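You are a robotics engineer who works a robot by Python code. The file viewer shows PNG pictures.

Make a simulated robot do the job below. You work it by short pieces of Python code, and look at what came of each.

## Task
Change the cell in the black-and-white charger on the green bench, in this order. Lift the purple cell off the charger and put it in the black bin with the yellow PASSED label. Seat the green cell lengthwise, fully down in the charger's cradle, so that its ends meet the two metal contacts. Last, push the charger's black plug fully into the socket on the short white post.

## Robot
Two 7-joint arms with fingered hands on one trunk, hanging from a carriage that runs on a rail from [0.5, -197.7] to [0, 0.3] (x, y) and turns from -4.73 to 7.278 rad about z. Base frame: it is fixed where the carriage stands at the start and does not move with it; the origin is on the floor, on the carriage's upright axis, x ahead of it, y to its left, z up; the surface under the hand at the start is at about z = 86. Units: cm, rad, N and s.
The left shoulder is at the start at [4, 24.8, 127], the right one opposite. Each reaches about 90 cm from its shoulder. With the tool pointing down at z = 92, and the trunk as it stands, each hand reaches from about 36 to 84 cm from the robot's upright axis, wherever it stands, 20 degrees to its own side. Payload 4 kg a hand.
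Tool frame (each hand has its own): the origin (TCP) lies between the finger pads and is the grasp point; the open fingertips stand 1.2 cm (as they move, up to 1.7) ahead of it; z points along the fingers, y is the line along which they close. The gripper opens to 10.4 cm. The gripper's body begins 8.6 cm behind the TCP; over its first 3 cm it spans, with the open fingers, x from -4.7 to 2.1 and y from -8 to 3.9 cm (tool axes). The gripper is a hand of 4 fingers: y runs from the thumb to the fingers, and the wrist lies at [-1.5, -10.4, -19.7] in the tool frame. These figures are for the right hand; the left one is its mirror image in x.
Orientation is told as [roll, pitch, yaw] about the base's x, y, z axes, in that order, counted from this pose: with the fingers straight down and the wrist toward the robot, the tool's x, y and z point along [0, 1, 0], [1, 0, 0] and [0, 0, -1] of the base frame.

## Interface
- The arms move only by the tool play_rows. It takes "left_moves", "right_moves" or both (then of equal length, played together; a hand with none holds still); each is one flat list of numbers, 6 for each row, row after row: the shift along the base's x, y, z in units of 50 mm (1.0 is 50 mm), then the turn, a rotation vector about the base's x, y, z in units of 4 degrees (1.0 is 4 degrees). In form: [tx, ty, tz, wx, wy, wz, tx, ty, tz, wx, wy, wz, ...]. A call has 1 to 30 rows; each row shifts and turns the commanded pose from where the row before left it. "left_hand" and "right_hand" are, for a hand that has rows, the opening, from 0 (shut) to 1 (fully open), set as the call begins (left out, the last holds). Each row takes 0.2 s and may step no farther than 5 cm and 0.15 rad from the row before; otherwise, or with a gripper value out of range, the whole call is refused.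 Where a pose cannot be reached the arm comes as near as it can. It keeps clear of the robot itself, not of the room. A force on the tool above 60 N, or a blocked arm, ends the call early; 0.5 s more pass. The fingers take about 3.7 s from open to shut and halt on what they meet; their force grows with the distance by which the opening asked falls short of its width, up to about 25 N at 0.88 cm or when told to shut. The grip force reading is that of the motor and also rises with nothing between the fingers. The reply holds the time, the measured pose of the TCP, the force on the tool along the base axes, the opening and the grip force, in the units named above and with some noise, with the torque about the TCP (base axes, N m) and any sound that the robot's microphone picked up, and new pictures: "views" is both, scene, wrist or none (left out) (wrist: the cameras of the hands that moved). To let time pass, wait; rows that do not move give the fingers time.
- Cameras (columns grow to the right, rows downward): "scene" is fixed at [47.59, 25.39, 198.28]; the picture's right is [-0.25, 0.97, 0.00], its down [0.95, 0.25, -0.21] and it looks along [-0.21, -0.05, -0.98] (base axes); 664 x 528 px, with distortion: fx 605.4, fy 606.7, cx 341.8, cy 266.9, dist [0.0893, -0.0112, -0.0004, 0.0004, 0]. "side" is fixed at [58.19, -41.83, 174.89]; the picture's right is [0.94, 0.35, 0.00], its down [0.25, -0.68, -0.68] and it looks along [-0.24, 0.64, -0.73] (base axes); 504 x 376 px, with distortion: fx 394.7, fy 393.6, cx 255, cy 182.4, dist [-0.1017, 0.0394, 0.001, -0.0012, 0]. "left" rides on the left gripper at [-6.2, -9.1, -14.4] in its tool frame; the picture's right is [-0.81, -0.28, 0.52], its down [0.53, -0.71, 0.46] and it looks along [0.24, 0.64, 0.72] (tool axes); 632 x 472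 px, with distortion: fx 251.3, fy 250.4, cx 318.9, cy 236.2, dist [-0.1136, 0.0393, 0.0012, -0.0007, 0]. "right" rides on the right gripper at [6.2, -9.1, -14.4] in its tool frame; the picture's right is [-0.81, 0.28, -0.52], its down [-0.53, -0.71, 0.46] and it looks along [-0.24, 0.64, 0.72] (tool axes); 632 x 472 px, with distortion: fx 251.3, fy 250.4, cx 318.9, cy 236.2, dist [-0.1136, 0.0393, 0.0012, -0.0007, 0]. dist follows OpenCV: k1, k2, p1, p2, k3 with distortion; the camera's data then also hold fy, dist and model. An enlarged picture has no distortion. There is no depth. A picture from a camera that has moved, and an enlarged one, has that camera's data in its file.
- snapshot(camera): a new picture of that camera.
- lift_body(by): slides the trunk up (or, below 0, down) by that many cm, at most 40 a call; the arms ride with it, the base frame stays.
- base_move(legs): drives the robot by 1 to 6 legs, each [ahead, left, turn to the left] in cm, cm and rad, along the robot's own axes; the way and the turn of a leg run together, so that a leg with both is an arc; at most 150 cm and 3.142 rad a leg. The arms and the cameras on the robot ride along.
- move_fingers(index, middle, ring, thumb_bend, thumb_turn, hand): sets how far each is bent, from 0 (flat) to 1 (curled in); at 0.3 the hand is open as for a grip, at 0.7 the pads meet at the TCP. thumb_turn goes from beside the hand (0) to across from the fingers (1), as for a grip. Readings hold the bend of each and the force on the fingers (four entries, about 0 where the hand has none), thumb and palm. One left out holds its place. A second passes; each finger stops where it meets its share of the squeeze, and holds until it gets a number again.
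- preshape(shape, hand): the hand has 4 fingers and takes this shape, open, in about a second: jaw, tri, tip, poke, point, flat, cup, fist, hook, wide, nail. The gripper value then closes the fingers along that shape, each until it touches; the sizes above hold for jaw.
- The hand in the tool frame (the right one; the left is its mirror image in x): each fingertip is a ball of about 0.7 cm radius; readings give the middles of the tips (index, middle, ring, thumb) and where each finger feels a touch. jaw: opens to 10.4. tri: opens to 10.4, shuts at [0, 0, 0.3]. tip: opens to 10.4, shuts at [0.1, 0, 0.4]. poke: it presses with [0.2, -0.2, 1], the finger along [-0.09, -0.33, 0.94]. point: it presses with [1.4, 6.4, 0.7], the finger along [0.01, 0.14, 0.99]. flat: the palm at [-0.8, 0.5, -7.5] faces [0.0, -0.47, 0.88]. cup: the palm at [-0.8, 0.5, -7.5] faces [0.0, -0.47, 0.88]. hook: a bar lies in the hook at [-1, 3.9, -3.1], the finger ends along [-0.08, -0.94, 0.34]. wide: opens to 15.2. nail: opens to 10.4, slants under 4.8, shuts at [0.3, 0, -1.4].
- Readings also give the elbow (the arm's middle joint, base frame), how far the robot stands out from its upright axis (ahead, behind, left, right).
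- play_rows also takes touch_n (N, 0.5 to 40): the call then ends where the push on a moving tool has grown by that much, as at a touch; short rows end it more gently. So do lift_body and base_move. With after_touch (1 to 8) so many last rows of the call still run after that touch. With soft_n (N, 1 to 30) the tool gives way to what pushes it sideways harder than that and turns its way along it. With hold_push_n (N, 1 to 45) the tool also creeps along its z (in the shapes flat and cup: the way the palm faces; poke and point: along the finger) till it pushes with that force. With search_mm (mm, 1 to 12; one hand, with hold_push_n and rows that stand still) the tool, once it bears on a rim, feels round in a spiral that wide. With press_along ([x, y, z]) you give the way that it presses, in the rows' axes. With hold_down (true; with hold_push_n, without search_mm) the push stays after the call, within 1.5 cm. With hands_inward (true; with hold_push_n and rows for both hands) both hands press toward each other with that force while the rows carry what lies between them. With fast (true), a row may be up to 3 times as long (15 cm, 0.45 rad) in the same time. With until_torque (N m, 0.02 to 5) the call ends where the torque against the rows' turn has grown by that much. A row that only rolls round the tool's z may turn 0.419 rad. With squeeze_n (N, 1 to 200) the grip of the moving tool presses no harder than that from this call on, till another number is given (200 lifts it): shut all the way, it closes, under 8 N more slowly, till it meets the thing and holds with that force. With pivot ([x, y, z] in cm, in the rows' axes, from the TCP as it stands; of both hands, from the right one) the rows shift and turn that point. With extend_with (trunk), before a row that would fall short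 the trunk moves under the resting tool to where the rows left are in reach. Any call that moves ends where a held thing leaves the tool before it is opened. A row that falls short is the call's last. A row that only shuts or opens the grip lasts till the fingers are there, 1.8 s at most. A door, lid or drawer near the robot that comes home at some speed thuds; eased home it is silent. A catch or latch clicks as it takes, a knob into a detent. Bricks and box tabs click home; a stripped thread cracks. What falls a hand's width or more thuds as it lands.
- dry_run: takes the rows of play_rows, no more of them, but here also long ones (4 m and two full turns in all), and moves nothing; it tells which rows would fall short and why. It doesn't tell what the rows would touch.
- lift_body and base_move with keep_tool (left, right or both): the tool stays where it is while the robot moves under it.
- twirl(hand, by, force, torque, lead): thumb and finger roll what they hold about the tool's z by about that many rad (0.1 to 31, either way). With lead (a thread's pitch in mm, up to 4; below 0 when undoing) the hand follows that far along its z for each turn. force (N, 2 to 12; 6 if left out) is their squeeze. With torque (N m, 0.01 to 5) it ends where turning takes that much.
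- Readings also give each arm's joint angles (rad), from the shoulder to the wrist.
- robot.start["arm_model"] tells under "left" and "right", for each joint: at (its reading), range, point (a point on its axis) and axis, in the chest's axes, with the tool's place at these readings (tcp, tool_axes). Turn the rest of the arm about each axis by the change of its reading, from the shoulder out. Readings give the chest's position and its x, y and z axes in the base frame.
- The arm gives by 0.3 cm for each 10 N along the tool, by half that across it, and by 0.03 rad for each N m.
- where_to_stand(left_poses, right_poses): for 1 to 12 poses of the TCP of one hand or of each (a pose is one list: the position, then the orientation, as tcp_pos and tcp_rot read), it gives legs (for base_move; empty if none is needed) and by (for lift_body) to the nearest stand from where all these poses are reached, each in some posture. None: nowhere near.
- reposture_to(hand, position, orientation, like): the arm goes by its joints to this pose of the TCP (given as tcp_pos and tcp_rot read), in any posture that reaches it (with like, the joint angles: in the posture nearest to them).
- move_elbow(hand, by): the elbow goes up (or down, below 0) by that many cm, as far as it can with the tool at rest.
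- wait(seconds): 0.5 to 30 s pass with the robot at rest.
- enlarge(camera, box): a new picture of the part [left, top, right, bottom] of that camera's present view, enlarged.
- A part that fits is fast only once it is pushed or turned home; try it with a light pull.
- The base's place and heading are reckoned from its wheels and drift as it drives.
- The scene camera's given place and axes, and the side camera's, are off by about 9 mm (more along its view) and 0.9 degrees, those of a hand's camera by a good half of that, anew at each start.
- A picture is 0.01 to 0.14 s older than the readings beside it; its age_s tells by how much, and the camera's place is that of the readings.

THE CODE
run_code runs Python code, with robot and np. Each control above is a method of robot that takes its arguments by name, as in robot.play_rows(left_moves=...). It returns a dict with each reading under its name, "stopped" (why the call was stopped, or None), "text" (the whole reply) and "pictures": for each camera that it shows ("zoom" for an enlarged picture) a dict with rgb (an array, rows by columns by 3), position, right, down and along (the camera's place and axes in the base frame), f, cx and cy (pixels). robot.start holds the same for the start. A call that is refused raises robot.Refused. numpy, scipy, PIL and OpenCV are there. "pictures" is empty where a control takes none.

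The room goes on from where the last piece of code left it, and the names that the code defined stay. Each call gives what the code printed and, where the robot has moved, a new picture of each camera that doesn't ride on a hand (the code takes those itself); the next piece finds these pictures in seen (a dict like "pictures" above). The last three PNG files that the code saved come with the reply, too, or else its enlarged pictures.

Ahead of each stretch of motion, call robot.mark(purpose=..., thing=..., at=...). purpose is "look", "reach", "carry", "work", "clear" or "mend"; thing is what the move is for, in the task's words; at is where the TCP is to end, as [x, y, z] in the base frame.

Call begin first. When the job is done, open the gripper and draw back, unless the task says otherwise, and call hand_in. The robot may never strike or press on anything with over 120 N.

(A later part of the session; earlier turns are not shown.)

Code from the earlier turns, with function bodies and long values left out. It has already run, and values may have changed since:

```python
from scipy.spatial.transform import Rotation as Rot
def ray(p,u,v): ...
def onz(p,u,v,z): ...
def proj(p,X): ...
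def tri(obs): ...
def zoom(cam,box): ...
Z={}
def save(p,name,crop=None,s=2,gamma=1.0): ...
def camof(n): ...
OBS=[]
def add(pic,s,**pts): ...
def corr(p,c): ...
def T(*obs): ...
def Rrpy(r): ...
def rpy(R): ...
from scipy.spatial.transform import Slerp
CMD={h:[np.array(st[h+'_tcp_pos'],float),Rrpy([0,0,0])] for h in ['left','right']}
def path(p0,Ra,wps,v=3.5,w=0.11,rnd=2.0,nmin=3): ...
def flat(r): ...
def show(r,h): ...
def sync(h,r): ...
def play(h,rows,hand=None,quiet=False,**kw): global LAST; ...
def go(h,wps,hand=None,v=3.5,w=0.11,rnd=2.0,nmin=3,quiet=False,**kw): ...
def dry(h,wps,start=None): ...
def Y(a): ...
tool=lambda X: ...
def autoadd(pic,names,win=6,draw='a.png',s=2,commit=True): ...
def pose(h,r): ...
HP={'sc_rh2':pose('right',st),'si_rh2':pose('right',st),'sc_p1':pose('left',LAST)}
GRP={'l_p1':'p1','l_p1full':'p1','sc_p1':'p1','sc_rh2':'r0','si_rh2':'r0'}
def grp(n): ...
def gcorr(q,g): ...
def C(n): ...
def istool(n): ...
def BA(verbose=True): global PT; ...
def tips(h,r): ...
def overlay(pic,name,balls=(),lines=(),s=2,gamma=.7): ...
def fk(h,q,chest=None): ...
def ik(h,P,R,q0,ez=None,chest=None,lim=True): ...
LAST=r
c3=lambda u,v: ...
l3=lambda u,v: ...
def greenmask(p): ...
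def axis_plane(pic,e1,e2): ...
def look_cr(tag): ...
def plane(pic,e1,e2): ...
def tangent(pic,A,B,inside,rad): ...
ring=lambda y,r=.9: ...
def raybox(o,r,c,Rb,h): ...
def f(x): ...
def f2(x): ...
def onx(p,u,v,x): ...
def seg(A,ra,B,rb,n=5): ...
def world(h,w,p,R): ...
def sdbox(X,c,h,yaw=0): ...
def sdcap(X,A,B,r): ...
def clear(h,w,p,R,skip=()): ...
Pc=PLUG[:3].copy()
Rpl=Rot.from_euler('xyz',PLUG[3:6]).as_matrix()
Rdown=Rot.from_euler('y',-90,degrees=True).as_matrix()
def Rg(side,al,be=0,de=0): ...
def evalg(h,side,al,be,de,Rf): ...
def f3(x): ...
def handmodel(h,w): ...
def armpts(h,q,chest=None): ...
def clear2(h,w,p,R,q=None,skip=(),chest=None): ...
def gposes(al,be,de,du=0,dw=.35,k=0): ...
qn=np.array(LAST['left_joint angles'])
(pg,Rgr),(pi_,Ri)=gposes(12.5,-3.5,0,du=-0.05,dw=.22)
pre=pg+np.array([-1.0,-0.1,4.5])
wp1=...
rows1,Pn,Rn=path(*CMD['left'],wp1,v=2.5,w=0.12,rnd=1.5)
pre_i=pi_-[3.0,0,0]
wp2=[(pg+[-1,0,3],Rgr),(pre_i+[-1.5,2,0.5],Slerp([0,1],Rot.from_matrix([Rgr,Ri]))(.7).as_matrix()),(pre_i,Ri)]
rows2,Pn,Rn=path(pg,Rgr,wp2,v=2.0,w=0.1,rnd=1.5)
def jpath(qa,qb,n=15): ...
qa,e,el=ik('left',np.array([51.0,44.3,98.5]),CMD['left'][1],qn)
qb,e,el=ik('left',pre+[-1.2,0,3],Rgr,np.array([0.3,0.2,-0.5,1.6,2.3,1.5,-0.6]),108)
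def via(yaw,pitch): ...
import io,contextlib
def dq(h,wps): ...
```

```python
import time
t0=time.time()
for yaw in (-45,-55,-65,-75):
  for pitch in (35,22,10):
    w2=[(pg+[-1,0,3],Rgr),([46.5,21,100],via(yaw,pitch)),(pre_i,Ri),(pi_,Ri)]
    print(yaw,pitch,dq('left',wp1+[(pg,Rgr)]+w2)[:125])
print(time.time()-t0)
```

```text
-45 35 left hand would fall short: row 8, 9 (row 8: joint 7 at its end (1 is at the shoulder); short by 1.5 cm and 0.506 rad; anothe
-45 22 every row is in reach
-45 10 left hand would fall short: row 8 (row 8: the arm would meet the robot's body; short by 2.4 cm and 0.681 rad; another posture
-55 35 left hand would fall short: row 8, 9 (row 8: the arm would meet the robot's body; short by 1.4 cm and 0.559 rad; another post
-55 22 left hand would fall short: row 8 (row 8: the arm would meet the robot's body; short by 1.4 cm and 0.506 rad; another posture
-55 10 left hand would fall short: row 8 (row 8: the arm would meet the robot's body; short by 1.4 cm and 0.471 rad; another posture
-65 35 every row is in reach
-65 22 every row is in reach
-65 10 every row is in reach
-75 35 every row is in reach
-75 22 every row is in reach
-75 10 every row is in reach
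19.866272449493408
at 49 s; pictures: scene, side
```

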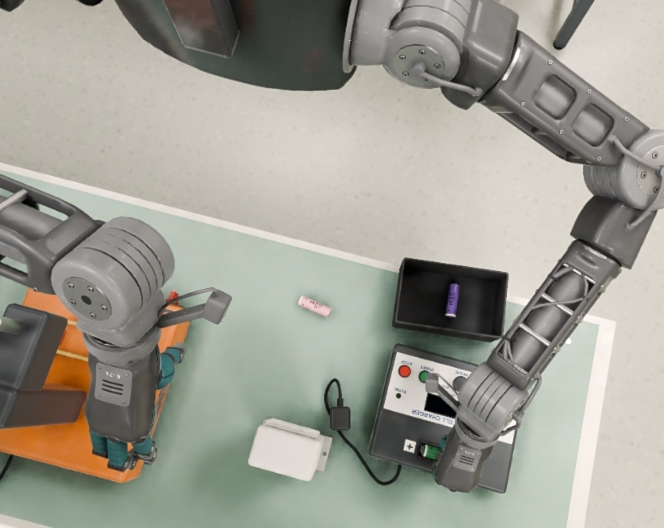

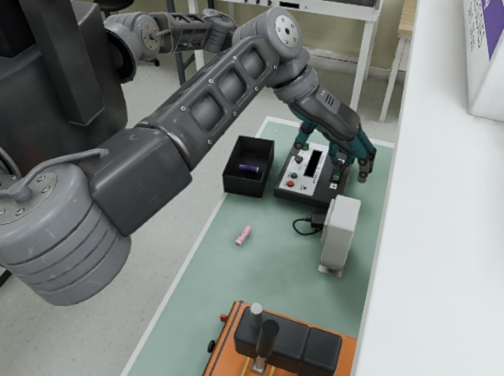

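```python
robot.mark(purpose='reach',thing="charger's black plug",at=[float(x) for x in pg])
r=play('left',rows1,hand=0.48,squeeze_n=200)
R_s1=LAST
Z['l_s1full']=robot.snapshot(camera='left')['pictures']['left'];GRP['l_s1full']='s1'
def plugwire(c,Rb):
    h=np.array([1.98,1.79,1.24]);ls=[]
    for i in range(3):
        for a in(-1,1):
            for b in(-1,1):
                A=np.zeros(3);A[(i+1)%3]=a;A[(i+2)%3]=b;B=A.copy();A[i]=-1;B[i]=1
                ls.append((c+Rb@(A*h),c+Rb@(B*h)))
    for s_ in(-.95,.95): ls.append((c+Rb@[0,s_,-1.24],c+Rb@[0,s_,-3.0]))
    return ls
overlay('l_s1full','a.png',[(PT[n],.08) for n in PT if not istool(n)],plugwire(Pc,Rpl))
Z['sc_s1']=zoom('scene',[200,310,500,520]);save(Z['sc_s1'],'b.png',s=2,gamma=.8)
Z['si_s1']=zoom('side',[240,130,390,270]);save(Z['si_s1'],'c.png',s=2,gamma=.8)
```

```text
t 53.5 stopped: None
  tcp_pos [49.03, 26.29, 94.04]
  tcp_rot [-0.162, 0.066, 1.85]
  contact_force [0.1, -0.4, 0.3]
  torque [0.01, 0.02, 0.02]
  grip_width 4.85
  grip_force 0.1
  finger forces [0.0, 0.1, 0.0, 0.0, 0.0, 0.0]
  fingertips [[-0.88, 3.28, 0.39], [0.92, 3.16, 0.31], [2.48, -0.69, -5.64], [0.13, -3.31, 0.26]]
  joint angles [0.829, 0.684, -1.234, 1.702, 0.656, -1.979, 2.8]
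  elbow [24.59, 42.87, 118.71]
 | left joints allow a turn about the tool's z of: [2.793, -0.175]
 | chest position: [0.01, -0.09, 136.15]
 | stops so far: 1
at 53 s; pictures: scene, side, a.png, b.png, c.png
```

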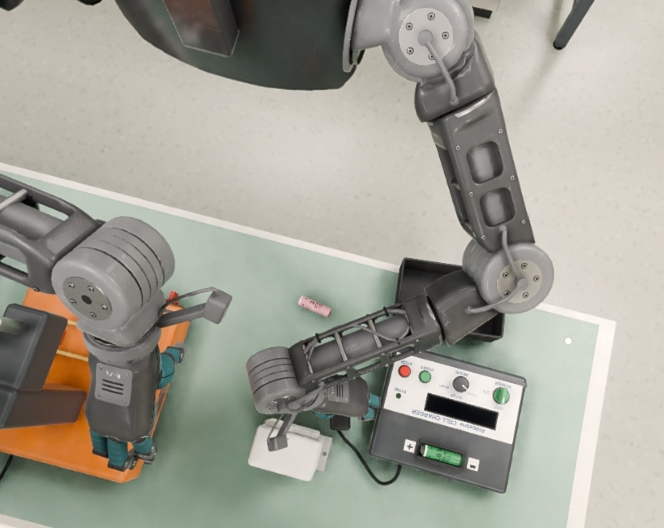

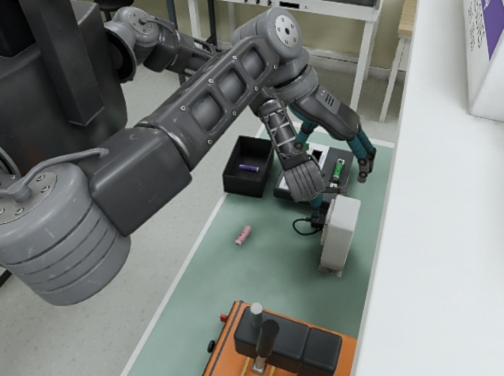

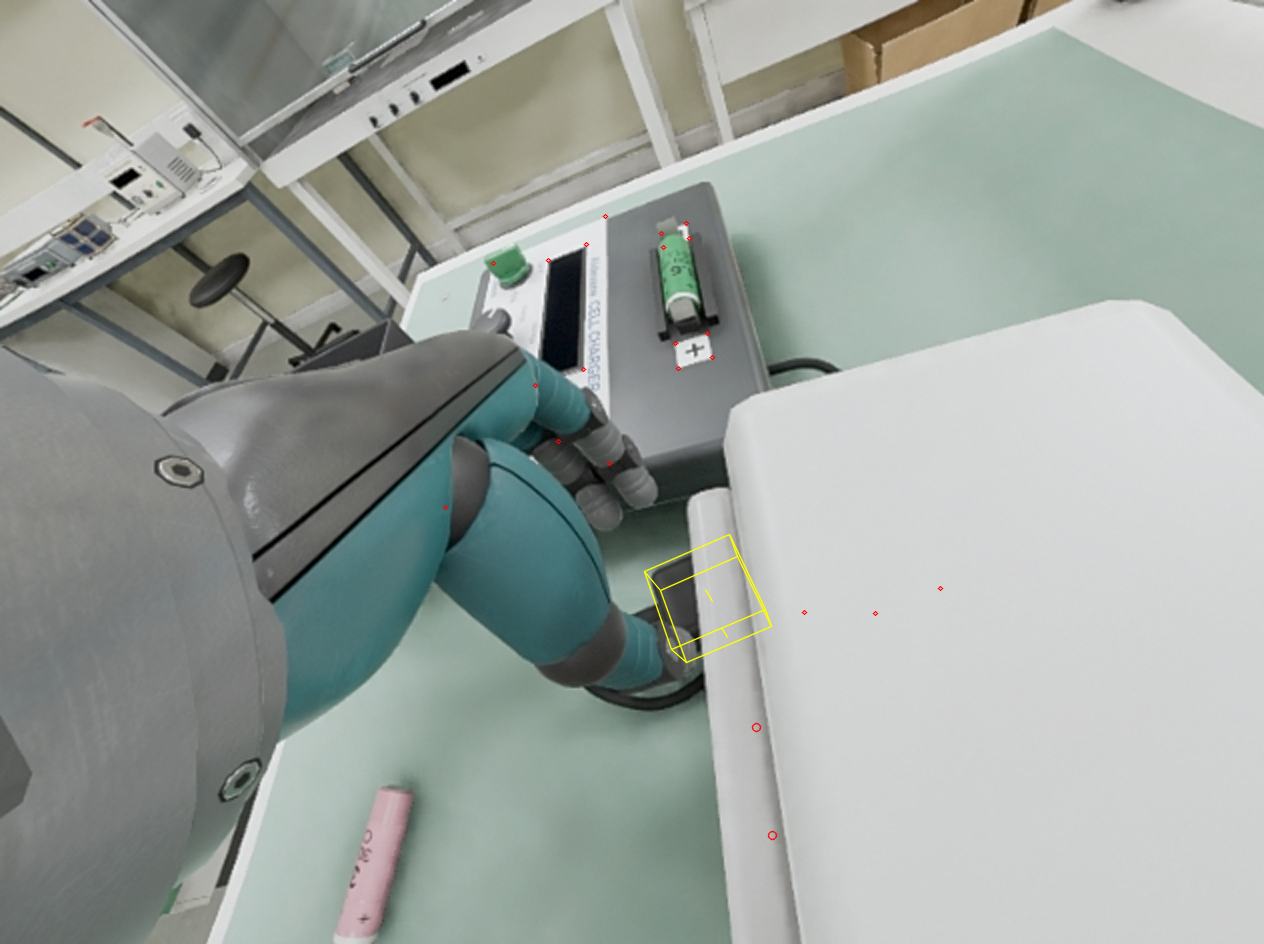

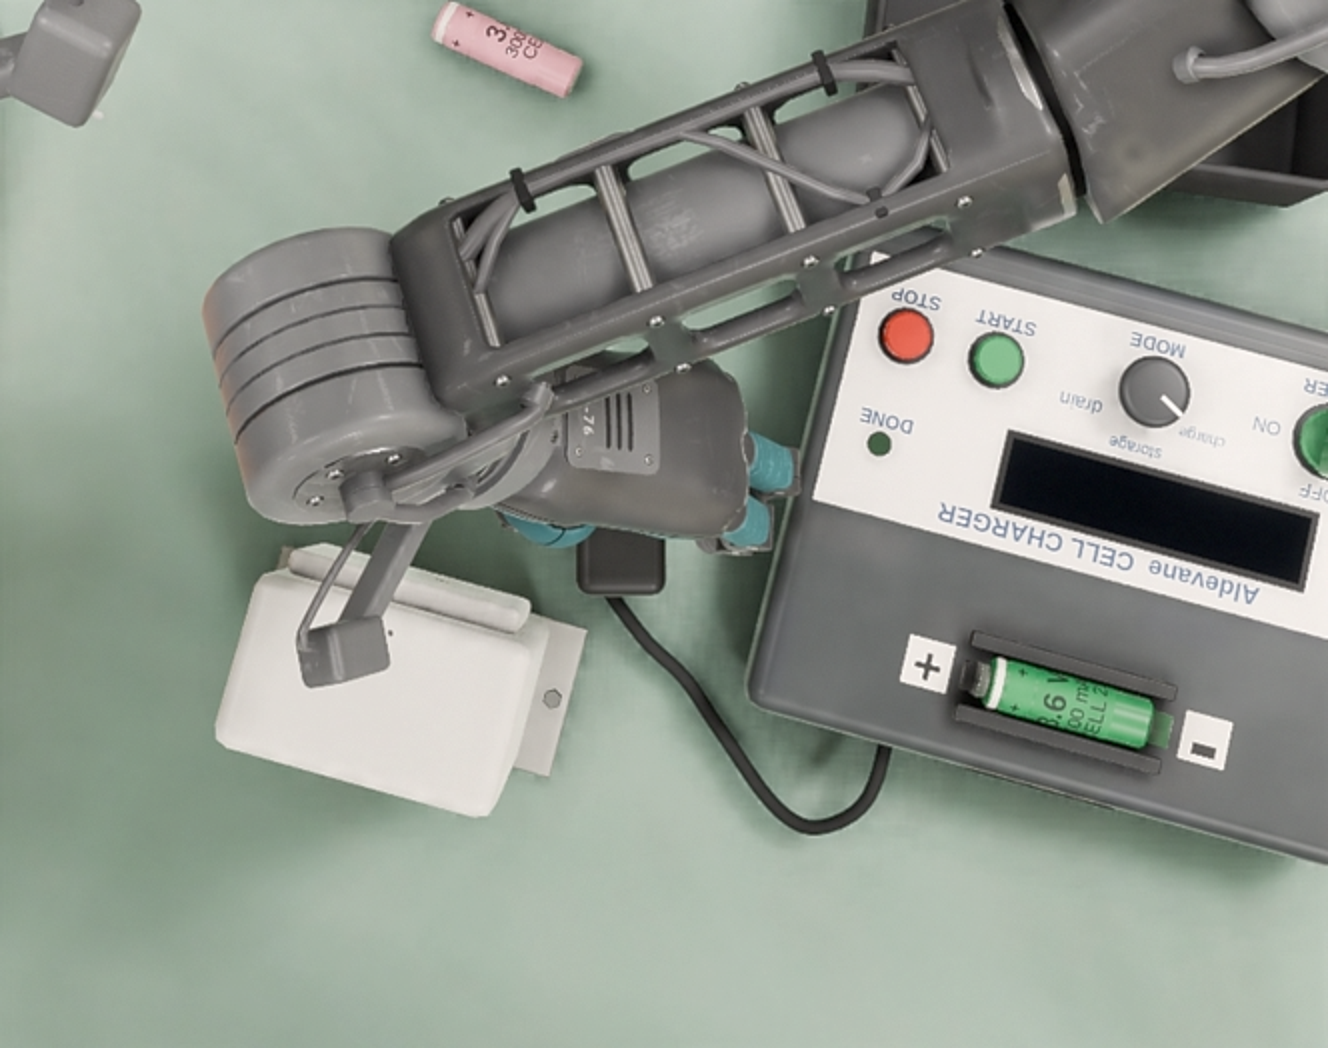

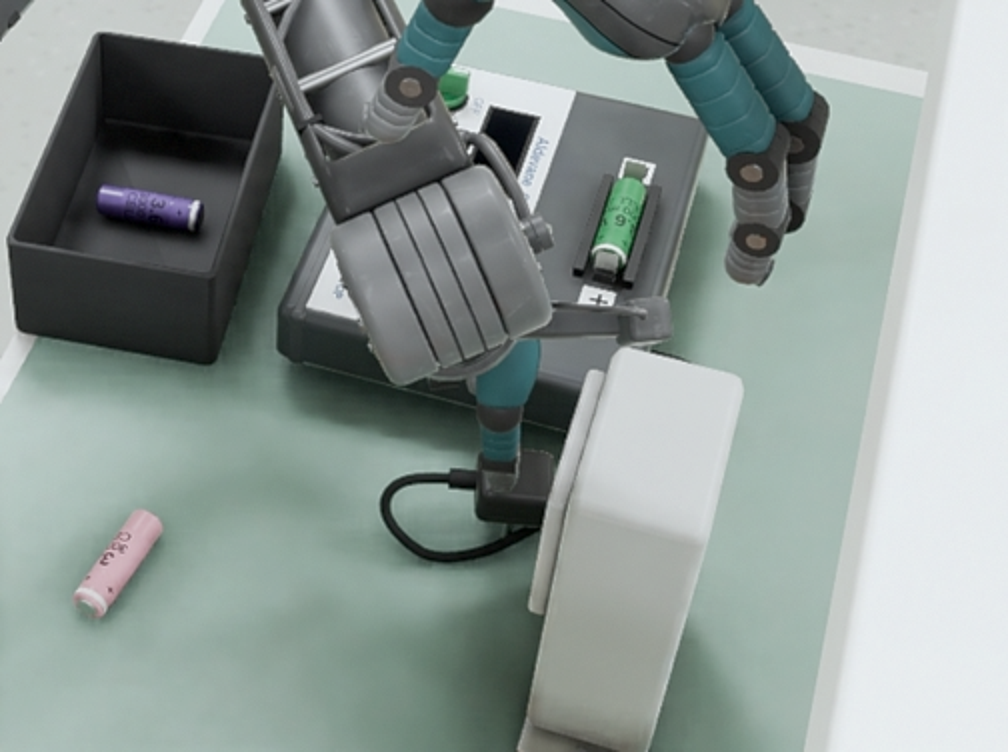

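```python
Z['l_s1']=zoom('left',[250,90,410,210]);GRP['l_s1']='s1'
o=autoadd('l_s1',['pNL','pNR','pFL','pFR','dFR','dFL','dNL','wFL'],win=10,commit=False,draw='c.png')
sync('left',LAST)
rows,Pn,Rn=path(*CMD['left'],[(pg+[-.15,0,1.2],Rgr),(pg,Rgr)],v=0.6,w=0.05,rnd=.5)
dr=robot.dry_run(left_moves=flat(rows));print(len(rows),dr['text'])
if 'every row is in reach' in dr['text']:
    r=play('left',rows,touch_n=3)
    R_s2=LAST
    Z['l_s2full']=robot.snapshot(camera='left')['pictures']['left'];GRP['l_s2full']='s2'
    overlay('l_s2full','a.png',[(PT[n],.08) for n in PT if not istool(n)],plugwire(Pc,Rpl))
    Z['sc_s2']=zoom('scene',[270,370,390,466]);overlay('sc_s2','b.png',[(x,.7) for x in tips('left',LAST)],plugwire(Pc,Rpl))
    print('tips in plug frame',(tips('left',LAST)-Pc)@Rpl)
```

```text
pNL [339.558 327.936] [1.317 1.186]
pNR [345.851 373.435] [0.448 0.177]
pFL [399.042 308.26 ] [1.179 1.432]
pFR [408.46  353.843] [-0.355  0.662]
dFR [169.672 376.125] [1.735 1.664]
dFL [172.781 136.096] [1.934 2.589]
dNL [101.053 166.508] [1.664 1.714]
wFL [209.14  80.27] [2.38  6.282]
10 every row is in reach
left fingertips at the last pose, as now bent (base frame): [[50.1, 29.7, 89.0], [48.4, 29.2, 88.8], [46.9, 25.2, 94.7], [50.9, 23.2, 89.4]]
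t 56.1 stopped: None
  tcp_pos [50.0, 26.33, 89.48]
  tcp_rot [-0.161, 0.067, 1.834]
  contact_force [-0.6, 0.1, -0.2]
  torque [0.01, 0.0, 0.03]
  grip_width 4.85
  grip_force 0.0
  finger forces [0.1, 0.0, 0.0, 0.1, 0.0, 0.1]
  fingertips [[-0.88, 3.28, 0.39], [0.92, 3.16, 0.31], [2.48, -0.69, -5.64], [0.13, -3.31, 0.26]]
  joint angles [0.796, 0.63, -1.26, 1.571, 0.599, -1.876, 2.766]
  elbow [24.64, 41.39, 117.4]
 | left joints allow a turn about the tool's z of: [6.283, -0.349]
 | chest position: [0.0, -0.08, 136.15]
 | stops so far: 1
tips in plug frame [[ 0.719  3.238  0.066]
 [-1.056  3.114 -0.24 ]
 [-3.908 -0.364  5.455]
 [-0.352 -3.336  0.384]]
at 56 s; pictures: scene, side, c.png, a.png, b.png
```

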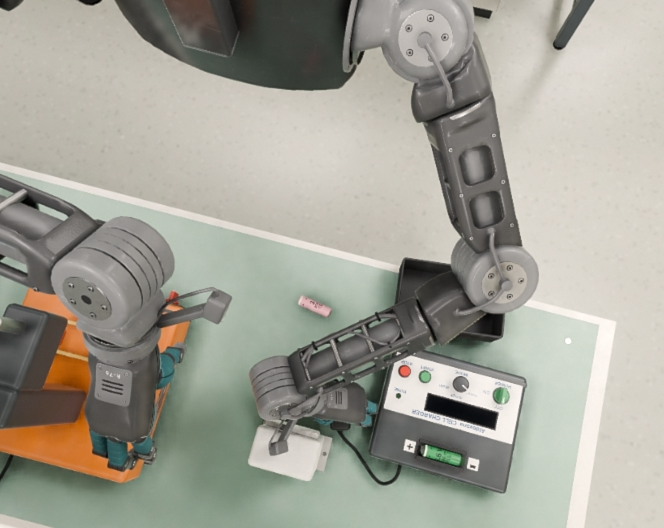

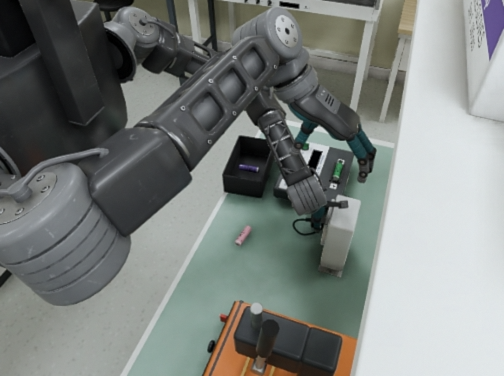

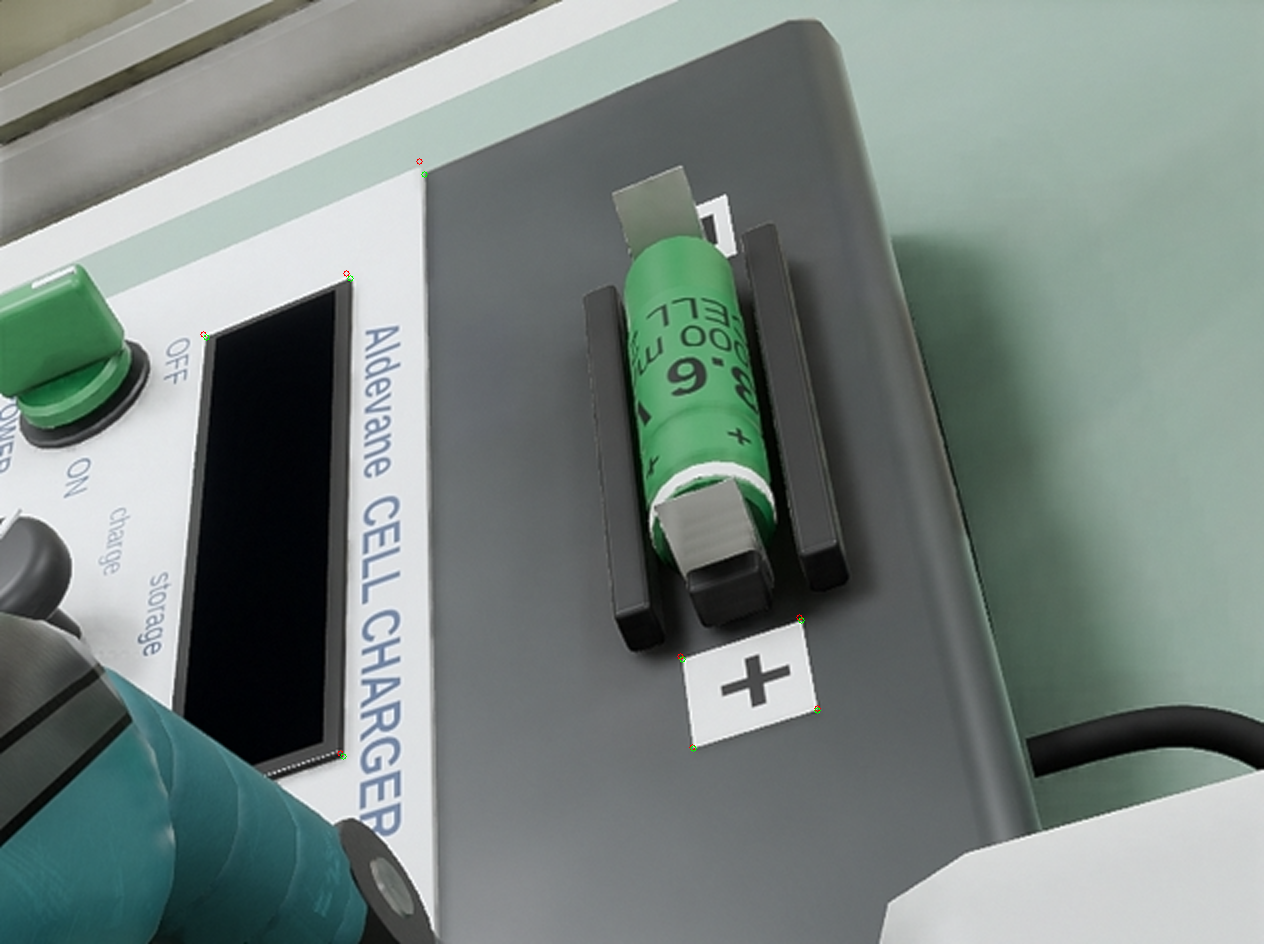

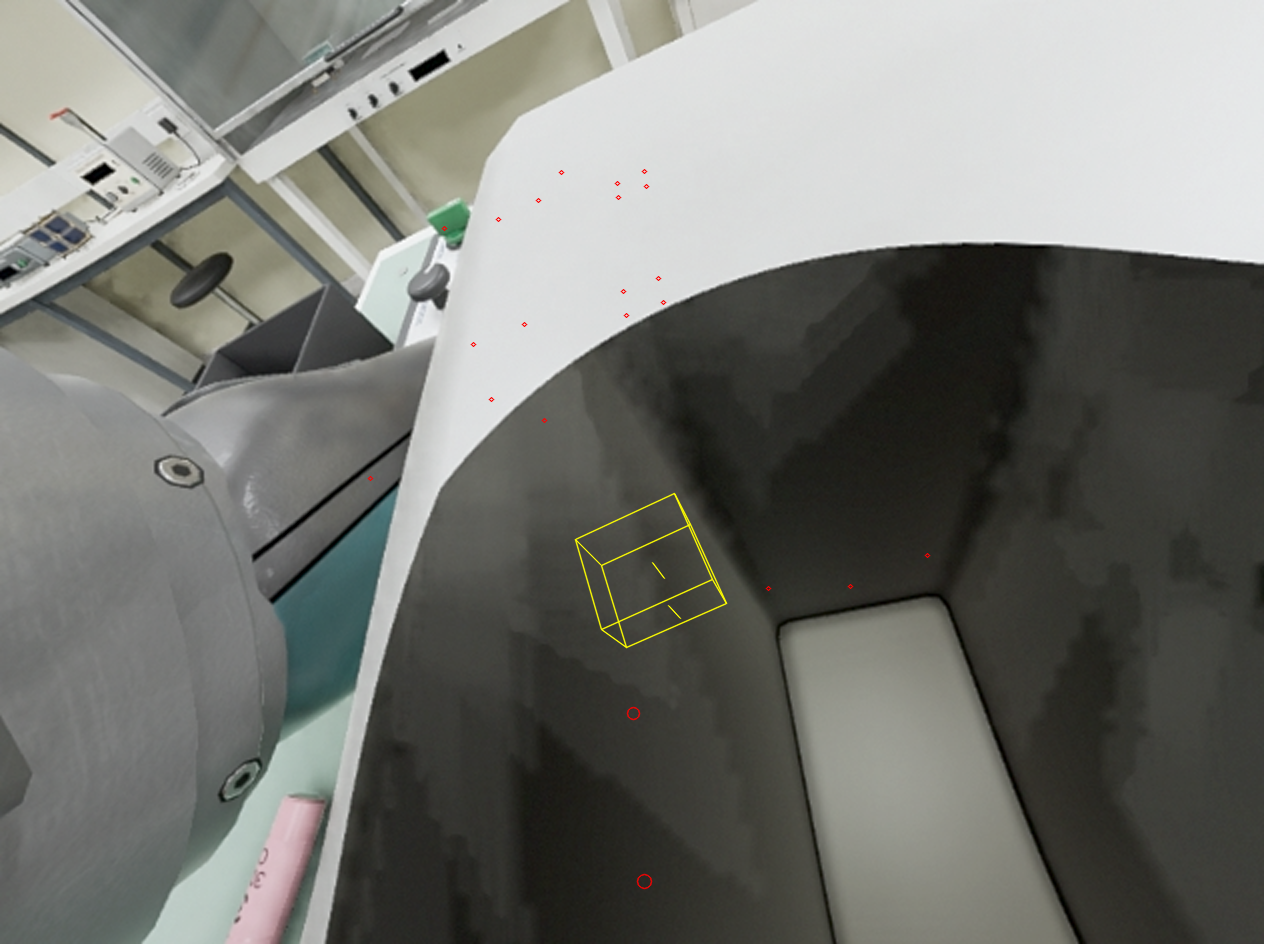

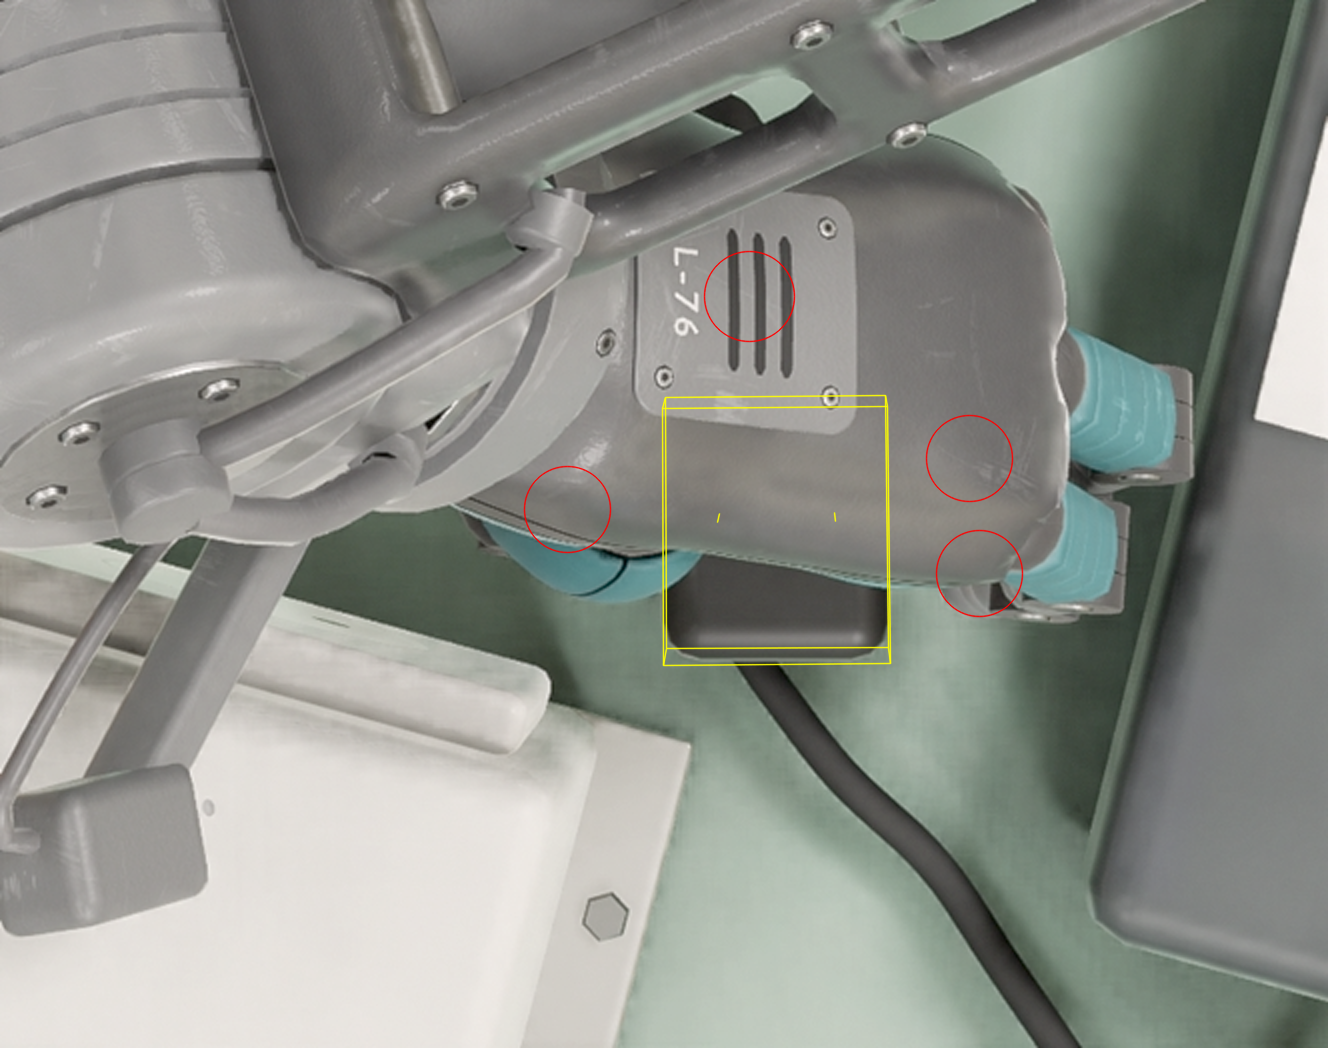

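```python
for n,c in o.items(): OBS.append(('l_s1',n,float(c[0]),float(c[1])))
HP['sc_s2']=pose('left',R_s2);GRP['sc_s2']='s2';add('sc_s2',2,tB=(664,376),tD=(830,397),tC=(827,228))
r=play('left',np.zeros((1,6)),hand=0.0,squeeze_n=22)
if r['left_grip_width']>2.6 and min(r['left_finger forces'][:2])>2:
    robot.mark(purpose='carry',thing="charger's black plug to the socket",at=[float(x) for x in pre_i])
    r=go('left',[(CMD['left'][0]+[-2.2,-0.2,3.0],None)],v=1.0)
R_s3=LAST
Z['l_s3']=zoom('left',[250,180,450,370]);GRP['l_s3']='s3'
_,p2_,R2_=pose('left',R_s2);INH=[R2_.T@(Pc-p2_),R2_.T@Rpl]
def plugnow(r=None):
    _,p,R=pose('left',r or LAST);return p+R@INH[0],R@INH[1]
overlay('l_s3','a.png',[],plugwire(*plugnow()),gamma=.6)
Z['sc_s3']=zoom('scene',[280,365,390,453]);overlay('sc_s3','b.png',[],plugwire(*plugnow()),gamma=.6)
Z['si_s3']=zoom('side',[275,185,359,248]);overlay('si_s3','c.png',[],plugwire(*plugnow()),gamma=.6)
```

```text
t 57.8 stopped: None
  tcp_pos [50.0, 26.32, 89.5]
  tcp_rot [-0.161, 0.067, 1.834]
  contact_force [0.6, 0.2, 0.8]
  torque [-0.03, 0.01, 0.03]
  grip_width 2.86
  grip_force 22.0
  finger forces [9.9, 11.2, 0.0, 0.0, 21.4, 0.0]
  fingertips [[-0.82, 2.25, 0.42], [0.81, 2.26, 0.43], [2.47, -0.69, -6.09], [-0.03, -2.17, 0.28]]
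  joint angles [0.796, 0.63, -1.26, 1.571, 0.6, -1.876, 2.768]
  elbow [24.64, 41.39, 117.4]
 | left_mean force: [-0.1, 0.11, 0.09]
 | left_touch: [[-0.8, 1.93, 0.32], [0.78, 1.78, 0.41], -, [0.02, -1.64, 0.32]]
 | left joints allow a turn about the tool's z of: [6.283, -0.349]
 | chest position: [0.0, -0.09, 136.15]
 | stops so far: 1
t 59.5 stopped: None
  tcp_pos [47.82, 26.1, 92.54]
  tcp_rot [-0.155, 0.065, 1.837]
  contact_force [-0.2, 0.2, -0.6]
  torque [0.03, -0.05, 0.01]
  grip_width 2.8
  grip_force 22.0
  finger forces [10.8, 10.7, 0.0, 0.0, 21.1, 0.1]
  fingertips [[-0.81, 2.18, 0.37], [0.77, 2.23, 0.35], [2.5, -0.39, -6.47], [0.04, -2.33, 0.3]]
  joint angles [0.801, 0.691, -1.25, 1.717, 0.642, -1.958, 2.81]
  elbow [23.85, 43.49, 118.06]
 | left_touch: [[-0.82, 1.8, 0.38], [0.83, 1.76, 0.45], -, [0.03, -1.79, 0.23]]
 | left joints allow a turn about the tool's z of: [2.793, -0.175]
 | chest position: [0.01, -0.09, 136.12]
 | stops so far: 1
at 60 s; pictures: scene, side, a.png, b.png, c.png
```

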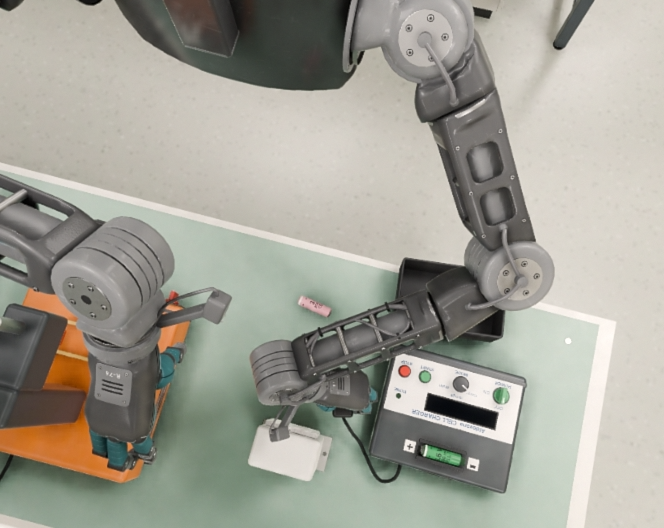

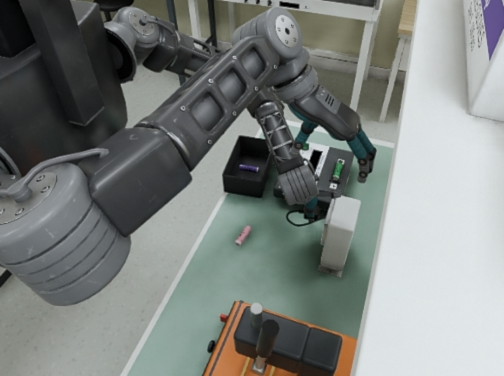

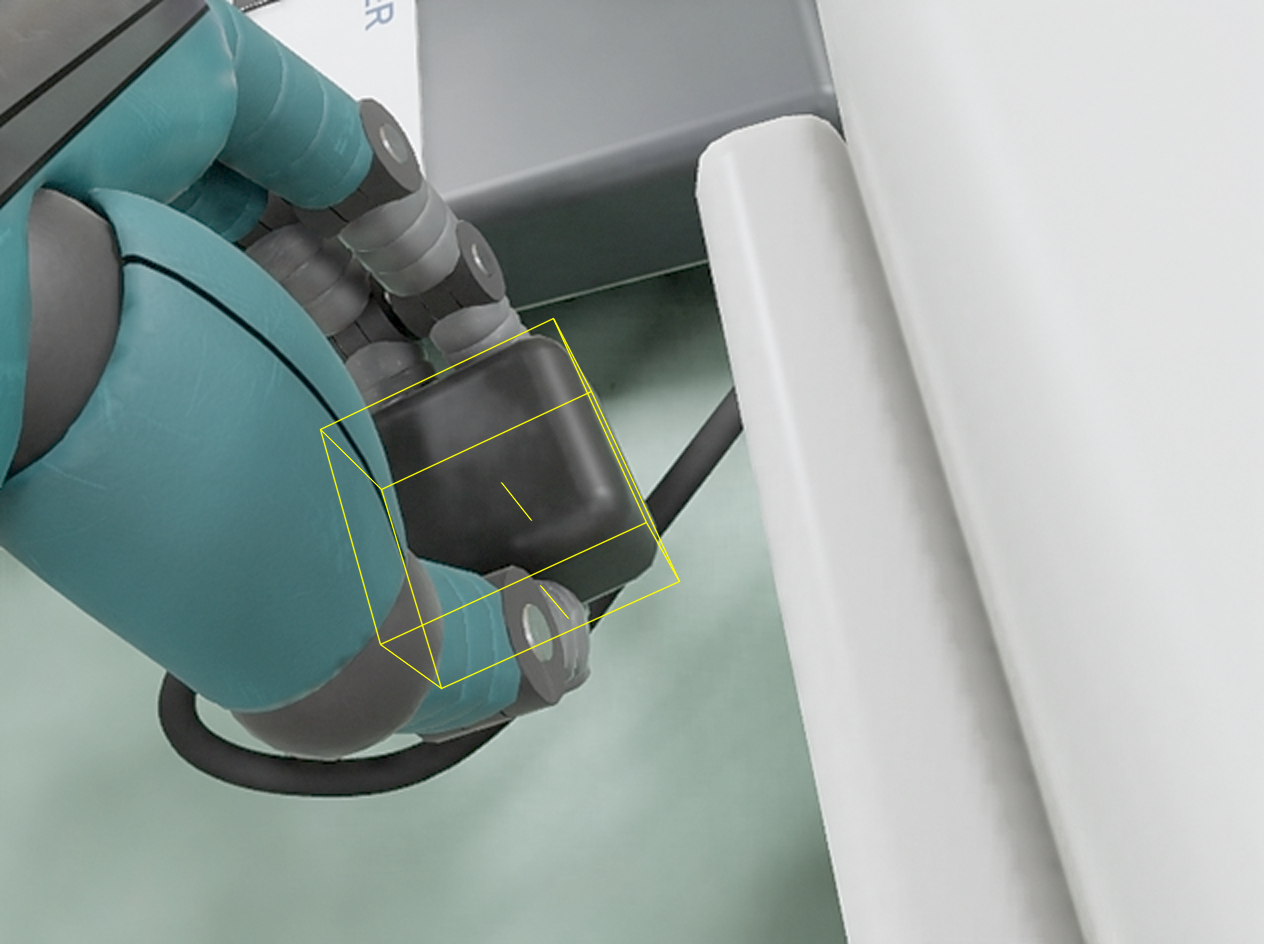

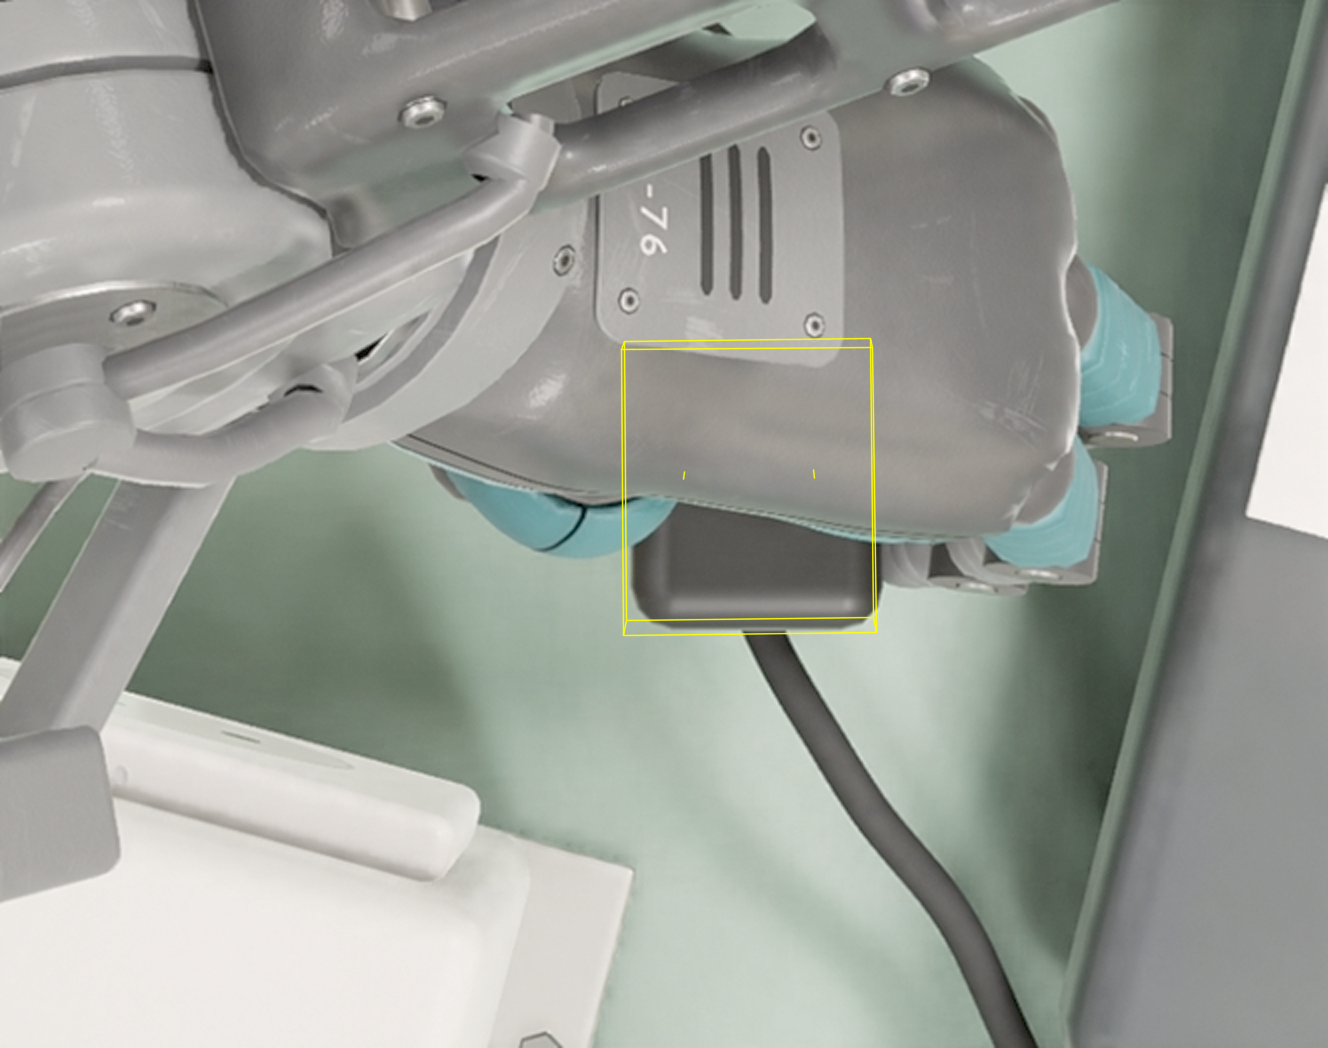

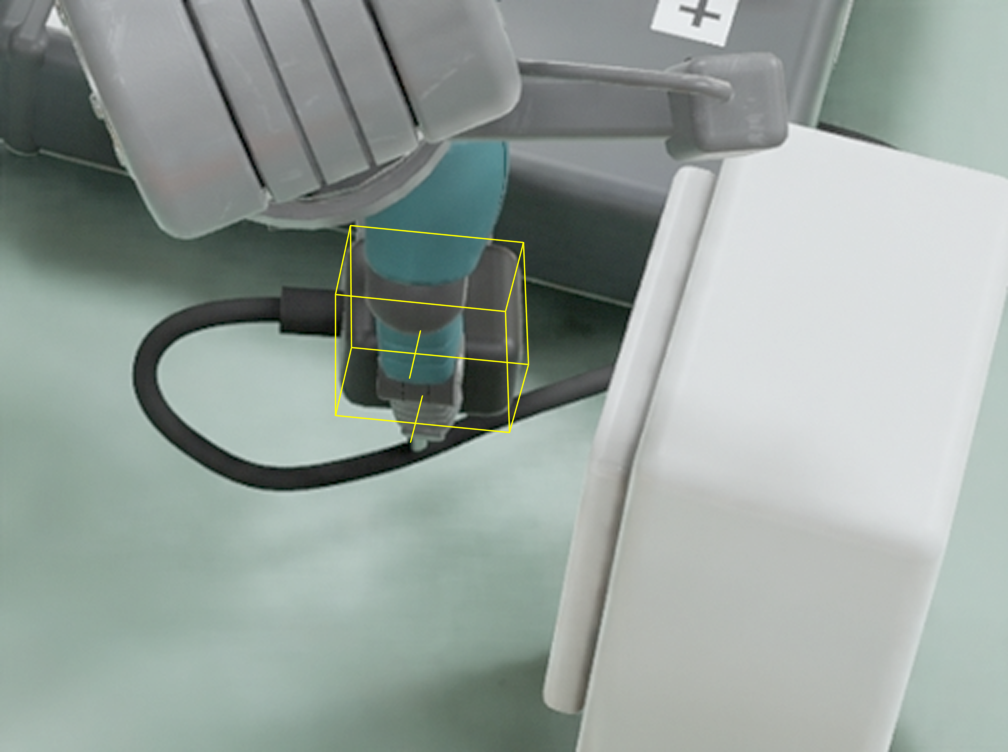

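```python
Ri2=Rdown@INH[1].T
def via2(yaw,pitch): return Rot.from_euler('y',pitch,degrees=True).as_matrix()@Rot.from_euler('z',yaw,degrees=True).as_matrix()@Ri2
endp=np.array([47.6,19.5,98.6]);cand={}
for yaw in (-55,-62,-70,-78):
  for pitch in (45,35,25):
    rows,Pn,Rn=path(*CMD['left'],[([46.3,21,100],via2(yaw,pitch)),(endp,via2(0,4))],v=2,w=0.12,rnd=1.2)
    if len(rows)>30: rows,Pn,Rn=path(*CMD['left'],[([46.3,21,100],via2(yaw,pitch)),(endp,via2(0,4))],v=2,w=0.135,rnd=1.2)
    cl=min(clear('left',3.3,p,R.as_matrix())[0] for p,R in zip(Pn,Rn))
    cb=min([c for p,R in zip(Pn,Rn) for c in clear('left',3.3,p,R.as_matrix()) if c[1] in('bin','ctrl')])
    cand[yaw,pitch]=rows
    print(yaw,pitch,len(rows),cl,cb,robot.dry_run(left_moves=flat(rows))['text'].split('\n')[0][:150])
```

```text
-55 45 24 (2.59, 'pink', 'wrist') (5.29, 'ctrl', 'middle') left hand would fall short: row 20, 21, 22, 23 (row 20: joint 7 at its end (1 is at the shoulder); short by 0.3 cm and 0.105 rad; another posture of t
-55 35 24 (2.59, 'pink', 'wrist') (5.28, 'ctrl', 'middle') left hand would fall short: row 20, 21, 22, 23 (row 20: joint 7 at its end (1 is at the shoulder); short by 0.3 cm and 0.122 rad; another posture of t
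-55 25 24 (2.59, 'pink', 'wrist') (3.36, 'bin', 'wrist') left hand would fall short: row 19 (row 19: the arm would meet the robot's body; short by 0.2 cm and 0.087 rad; another posture of the arm reaches the
-62 45 25 (2.59, 'pink', 'wrist') (5.28, 'ctrl', 'middle') left hand would fall short: row 21, 22, 23, 24 (row 21: joint 7 at its end (1 is at the shoulder); short by 0.2 cm and 0.122 rad; another posture of t
-62 35 25 (2.59, 'pink', 'wrist') (5.01, 'bin', 'wrist') left hand would fall short: row 20, 21, 22, 23, 24 (row 20: the arm would meet the robot's body; short by 0.1 cm and 0.052 rad; another posture of the
-62 25 26 (2.58, 'bin', 'wrist') (2.58, 'bin', 'wrist') left hand would fall short: row 21 (row 21: the arm would meet the robot's body; short by 0.2 cm and 0.105 rad; another posture of the arm reaches the
-70 45 27 (2.59, 'pink', 'wrist') (5.0, 'ctrl', 'palm') left hand would fall short: row 23, 24, 25, 26 (row 23: joint 7 at its end (1 is at the shoulder); short by 0.2 cm and 0.122 rad; another posture of t
-70 35 27 (2.59, 'pink', 'wrist') (4.02, 'bin', 'wrist') left hand would fall short: row 22 (row 22: the arm would meet the robot's body; short by 0.2 cm and 0.105 rad; another posture of the arm reaches the
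-70 25 28 (1.7, 'bin', 'wrist') (1.7, 'bin', 'wrist') left hand would fall short: row 23 (row 23: the arm would meet the robot's body; short by 0.2 cm and 0.087 rad; another posture of the arm reaches the
-78 45 29 (2.59, 'pink', 'wrist') (4.52, 'ctrl', 'palm') left hand would fall short: row 24, 25, 26, 27, 28 (row 24: the arm would meet the robot's body; short by 0.2 cm and 0.122 rad; another posture of the
-78 35 29 (2.59, 'pink', 'wrist') (3.08, 'bin', 'wrist') left hand would fall short: row 24 (row 24: the arm would meet the robot's body; short by 0.1 cm and 0.087 rad; another posture of the arm reaches the
-78 25 30 (0.95, 'bin', 'wrist') (0.95, 'bin', 'wrist') left hand would fall short: row 25 (row 25: the arm would meet the robot's body; short by 0.1 cm and 0.087 rad; another posture of the arm reaches the
at 60 s; pictures: scene, side
```

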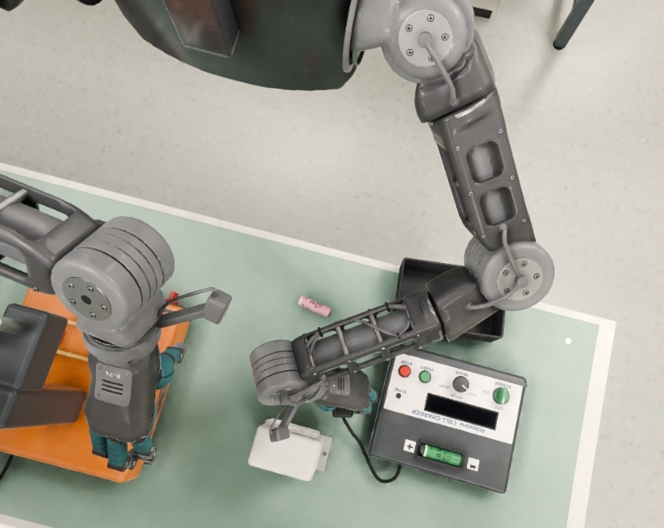

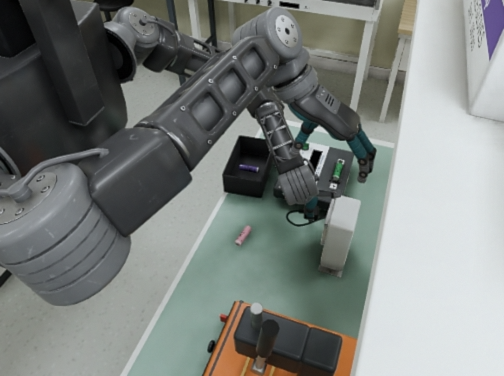

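```python
qc=np.array(LAST['left_joint angles'])
for yaw,pitch in [(-35,55),(-45,50),(-55,45),(-55,35),(-45,35)]:
    for ez in (108,114,120):
        q,e,el=ik('left',np.array([45.5,23,98.5]),via2(yaw,pitch),np.array([0.1,0.7,-.6,1.8,0.,-.6,2.3]),ez);print('N',yaw,pitch,q,round(e,2),el)
for yaw,pitch in [(-45,20),(-35,20),(-25,15),(0,4)]:
    for ez in (105,108,114):
        q,e,el=ik('left',np.array([45.5,21,99]),via2(yaw,pitch),np.array([-0.2,0.5,-.6,1.8,1.5,.6,0.5]),ez);print('M',yaw,pitch,q,round(e,2),el)
```

```text
N -35 55 [-0.389  0.467 -0.123  2.275  0.083 -1.046  2.138] 0.0 [ -4.223  39.009 108.   ]
N -35 55 [-0.274  0.851 -0.346  2.275  0.067 -1.018  2.567] 0.0 [  0.799  48.457 114.   ]
N -35 55 [-0.012  1.112 -0.679  2.275  0.046 -1.002  2.895] 0.0 [  6.209  52.979 120.   ]
N -45 50 [-0.461  0.401  0.008  2.22   0.373 -0.822  1.875] 0.0 [ -6.515  37.414 108.   ]
N -45 50 [-0.416  0.808 -0.19   2.22   0.211 -0.709  2.405] 0.0 [ -2.46   47.783 114.   ]
N -45 50 [-0.247  1.1   -0.458  2.22   0.032 -0.673  2.855] 0.0 [  2.785  53.038 120.   ]
N -55 45 [-0.475  0.379  0.088  2.123  0.789 -0.684  1.511] 0.0 [ -7.009  36.987 108.   ]
N -55 45 [-0.469  0.782 -0.112  2.123  0.557 -0.44   2.068] 0.0 [ -3.785  47.369 114.   ]
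N -55 45 [-0.347  1.085 -0.363  2.123  0.06  -0.346  2.804] 0.0 [  1.238  52.928 120.   ]
N -55 35 [-0.511  0.338  0.085  2.064  0.986 -0.475  1.208] 0.0 [ -8.245  35.751 108.001]
N -55 35 [-0.492  0.777 -0.159  2.064  0.268 -0.199  2.251] 0.0 [ -4.402  47.147 114.   ]
N -55 35 [-0.434  0.951 -0.289  2.068 -0.353 -0.213  3.002] 0.22 [ -1.539  50.647 117.142]
N -45 35 [-0.545  0.294  0.027  2.139  0.421 -0.434  1.646] 0.0 [ -9.455  34.233 108.001]
N -45 35 [-0.483  0.788 -0.244  2.139 -0.368 -0.42   2.819] 0.0 [ -4.233  47.209 114.   ]
N -45 35 [-0.439  0.902 -0.322  2.146 -0.457 -0.464  3.002] 0.29 [ -2.225  49.58  115.965]
M -45 20 [-0.545  0.312 -0.078  2.016  2.862  0.029 -0.872] 0.1 [ -9.426  34.468 108.067]
M -45 20 [-0.546  0.319 -0.079  2.019  2.862  0.032 -0.866] 0.0 [ -9.424  34.683 108.141]
M -45 20 [-0.364  0.845 -0.494  2.019  1.822  0.512  0.553] 0.0 [ -1.519  48.026 114.   ]
M -35 20 [-0.577  0.04  -0.023  2.05   2.862  0.074 -1.135] 0.04 [-11.1    25.963 107.27 ]
M -35 20 [-0.554  0.295 -0.164  2.052  1.936  0.263 -0.036] 0.0 [ -9.829  33.68  108.001]
M -35 20 [-0.236  0.881 -0.702  2.052  1.978  0.826  0.394] 0.0 [  1.098  48.496 114.   ]
M -25 15 [-0.556  0.106 -0.168  1.99   1.402  0.358  0.294] 0.04 [-10.485  27.647 107.076]
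M -25 15 [-0.464  0.426 -0.385  1.991  1.655  0.667  0.267] 0.0 [ -6.877  37.104 108.   ]
M -25 15 [ 0.076  0.902 -1.108  1.992  1.99   1.235  0.443] 0.0 [  7.062  48.478 114.   ]
M 0 4 [-0.211  0.331 -0.677  1.728  1.508  1.332  0.341] 0.0 [ -0.206  33.451 105.   ]
M 0 4 [ 0.156  0.583 -1.171  1.728  1.869  1.713  0.385] 0.0 [  9.63   40.225 107.999]
M 0 4 [ 0.592  0.634 -1.709  1.731  2.231  2.007  0.546] 0.08 [ 19.249  41.494 112.685]
at 60 s; pictures: none, as the robot has not moved
```

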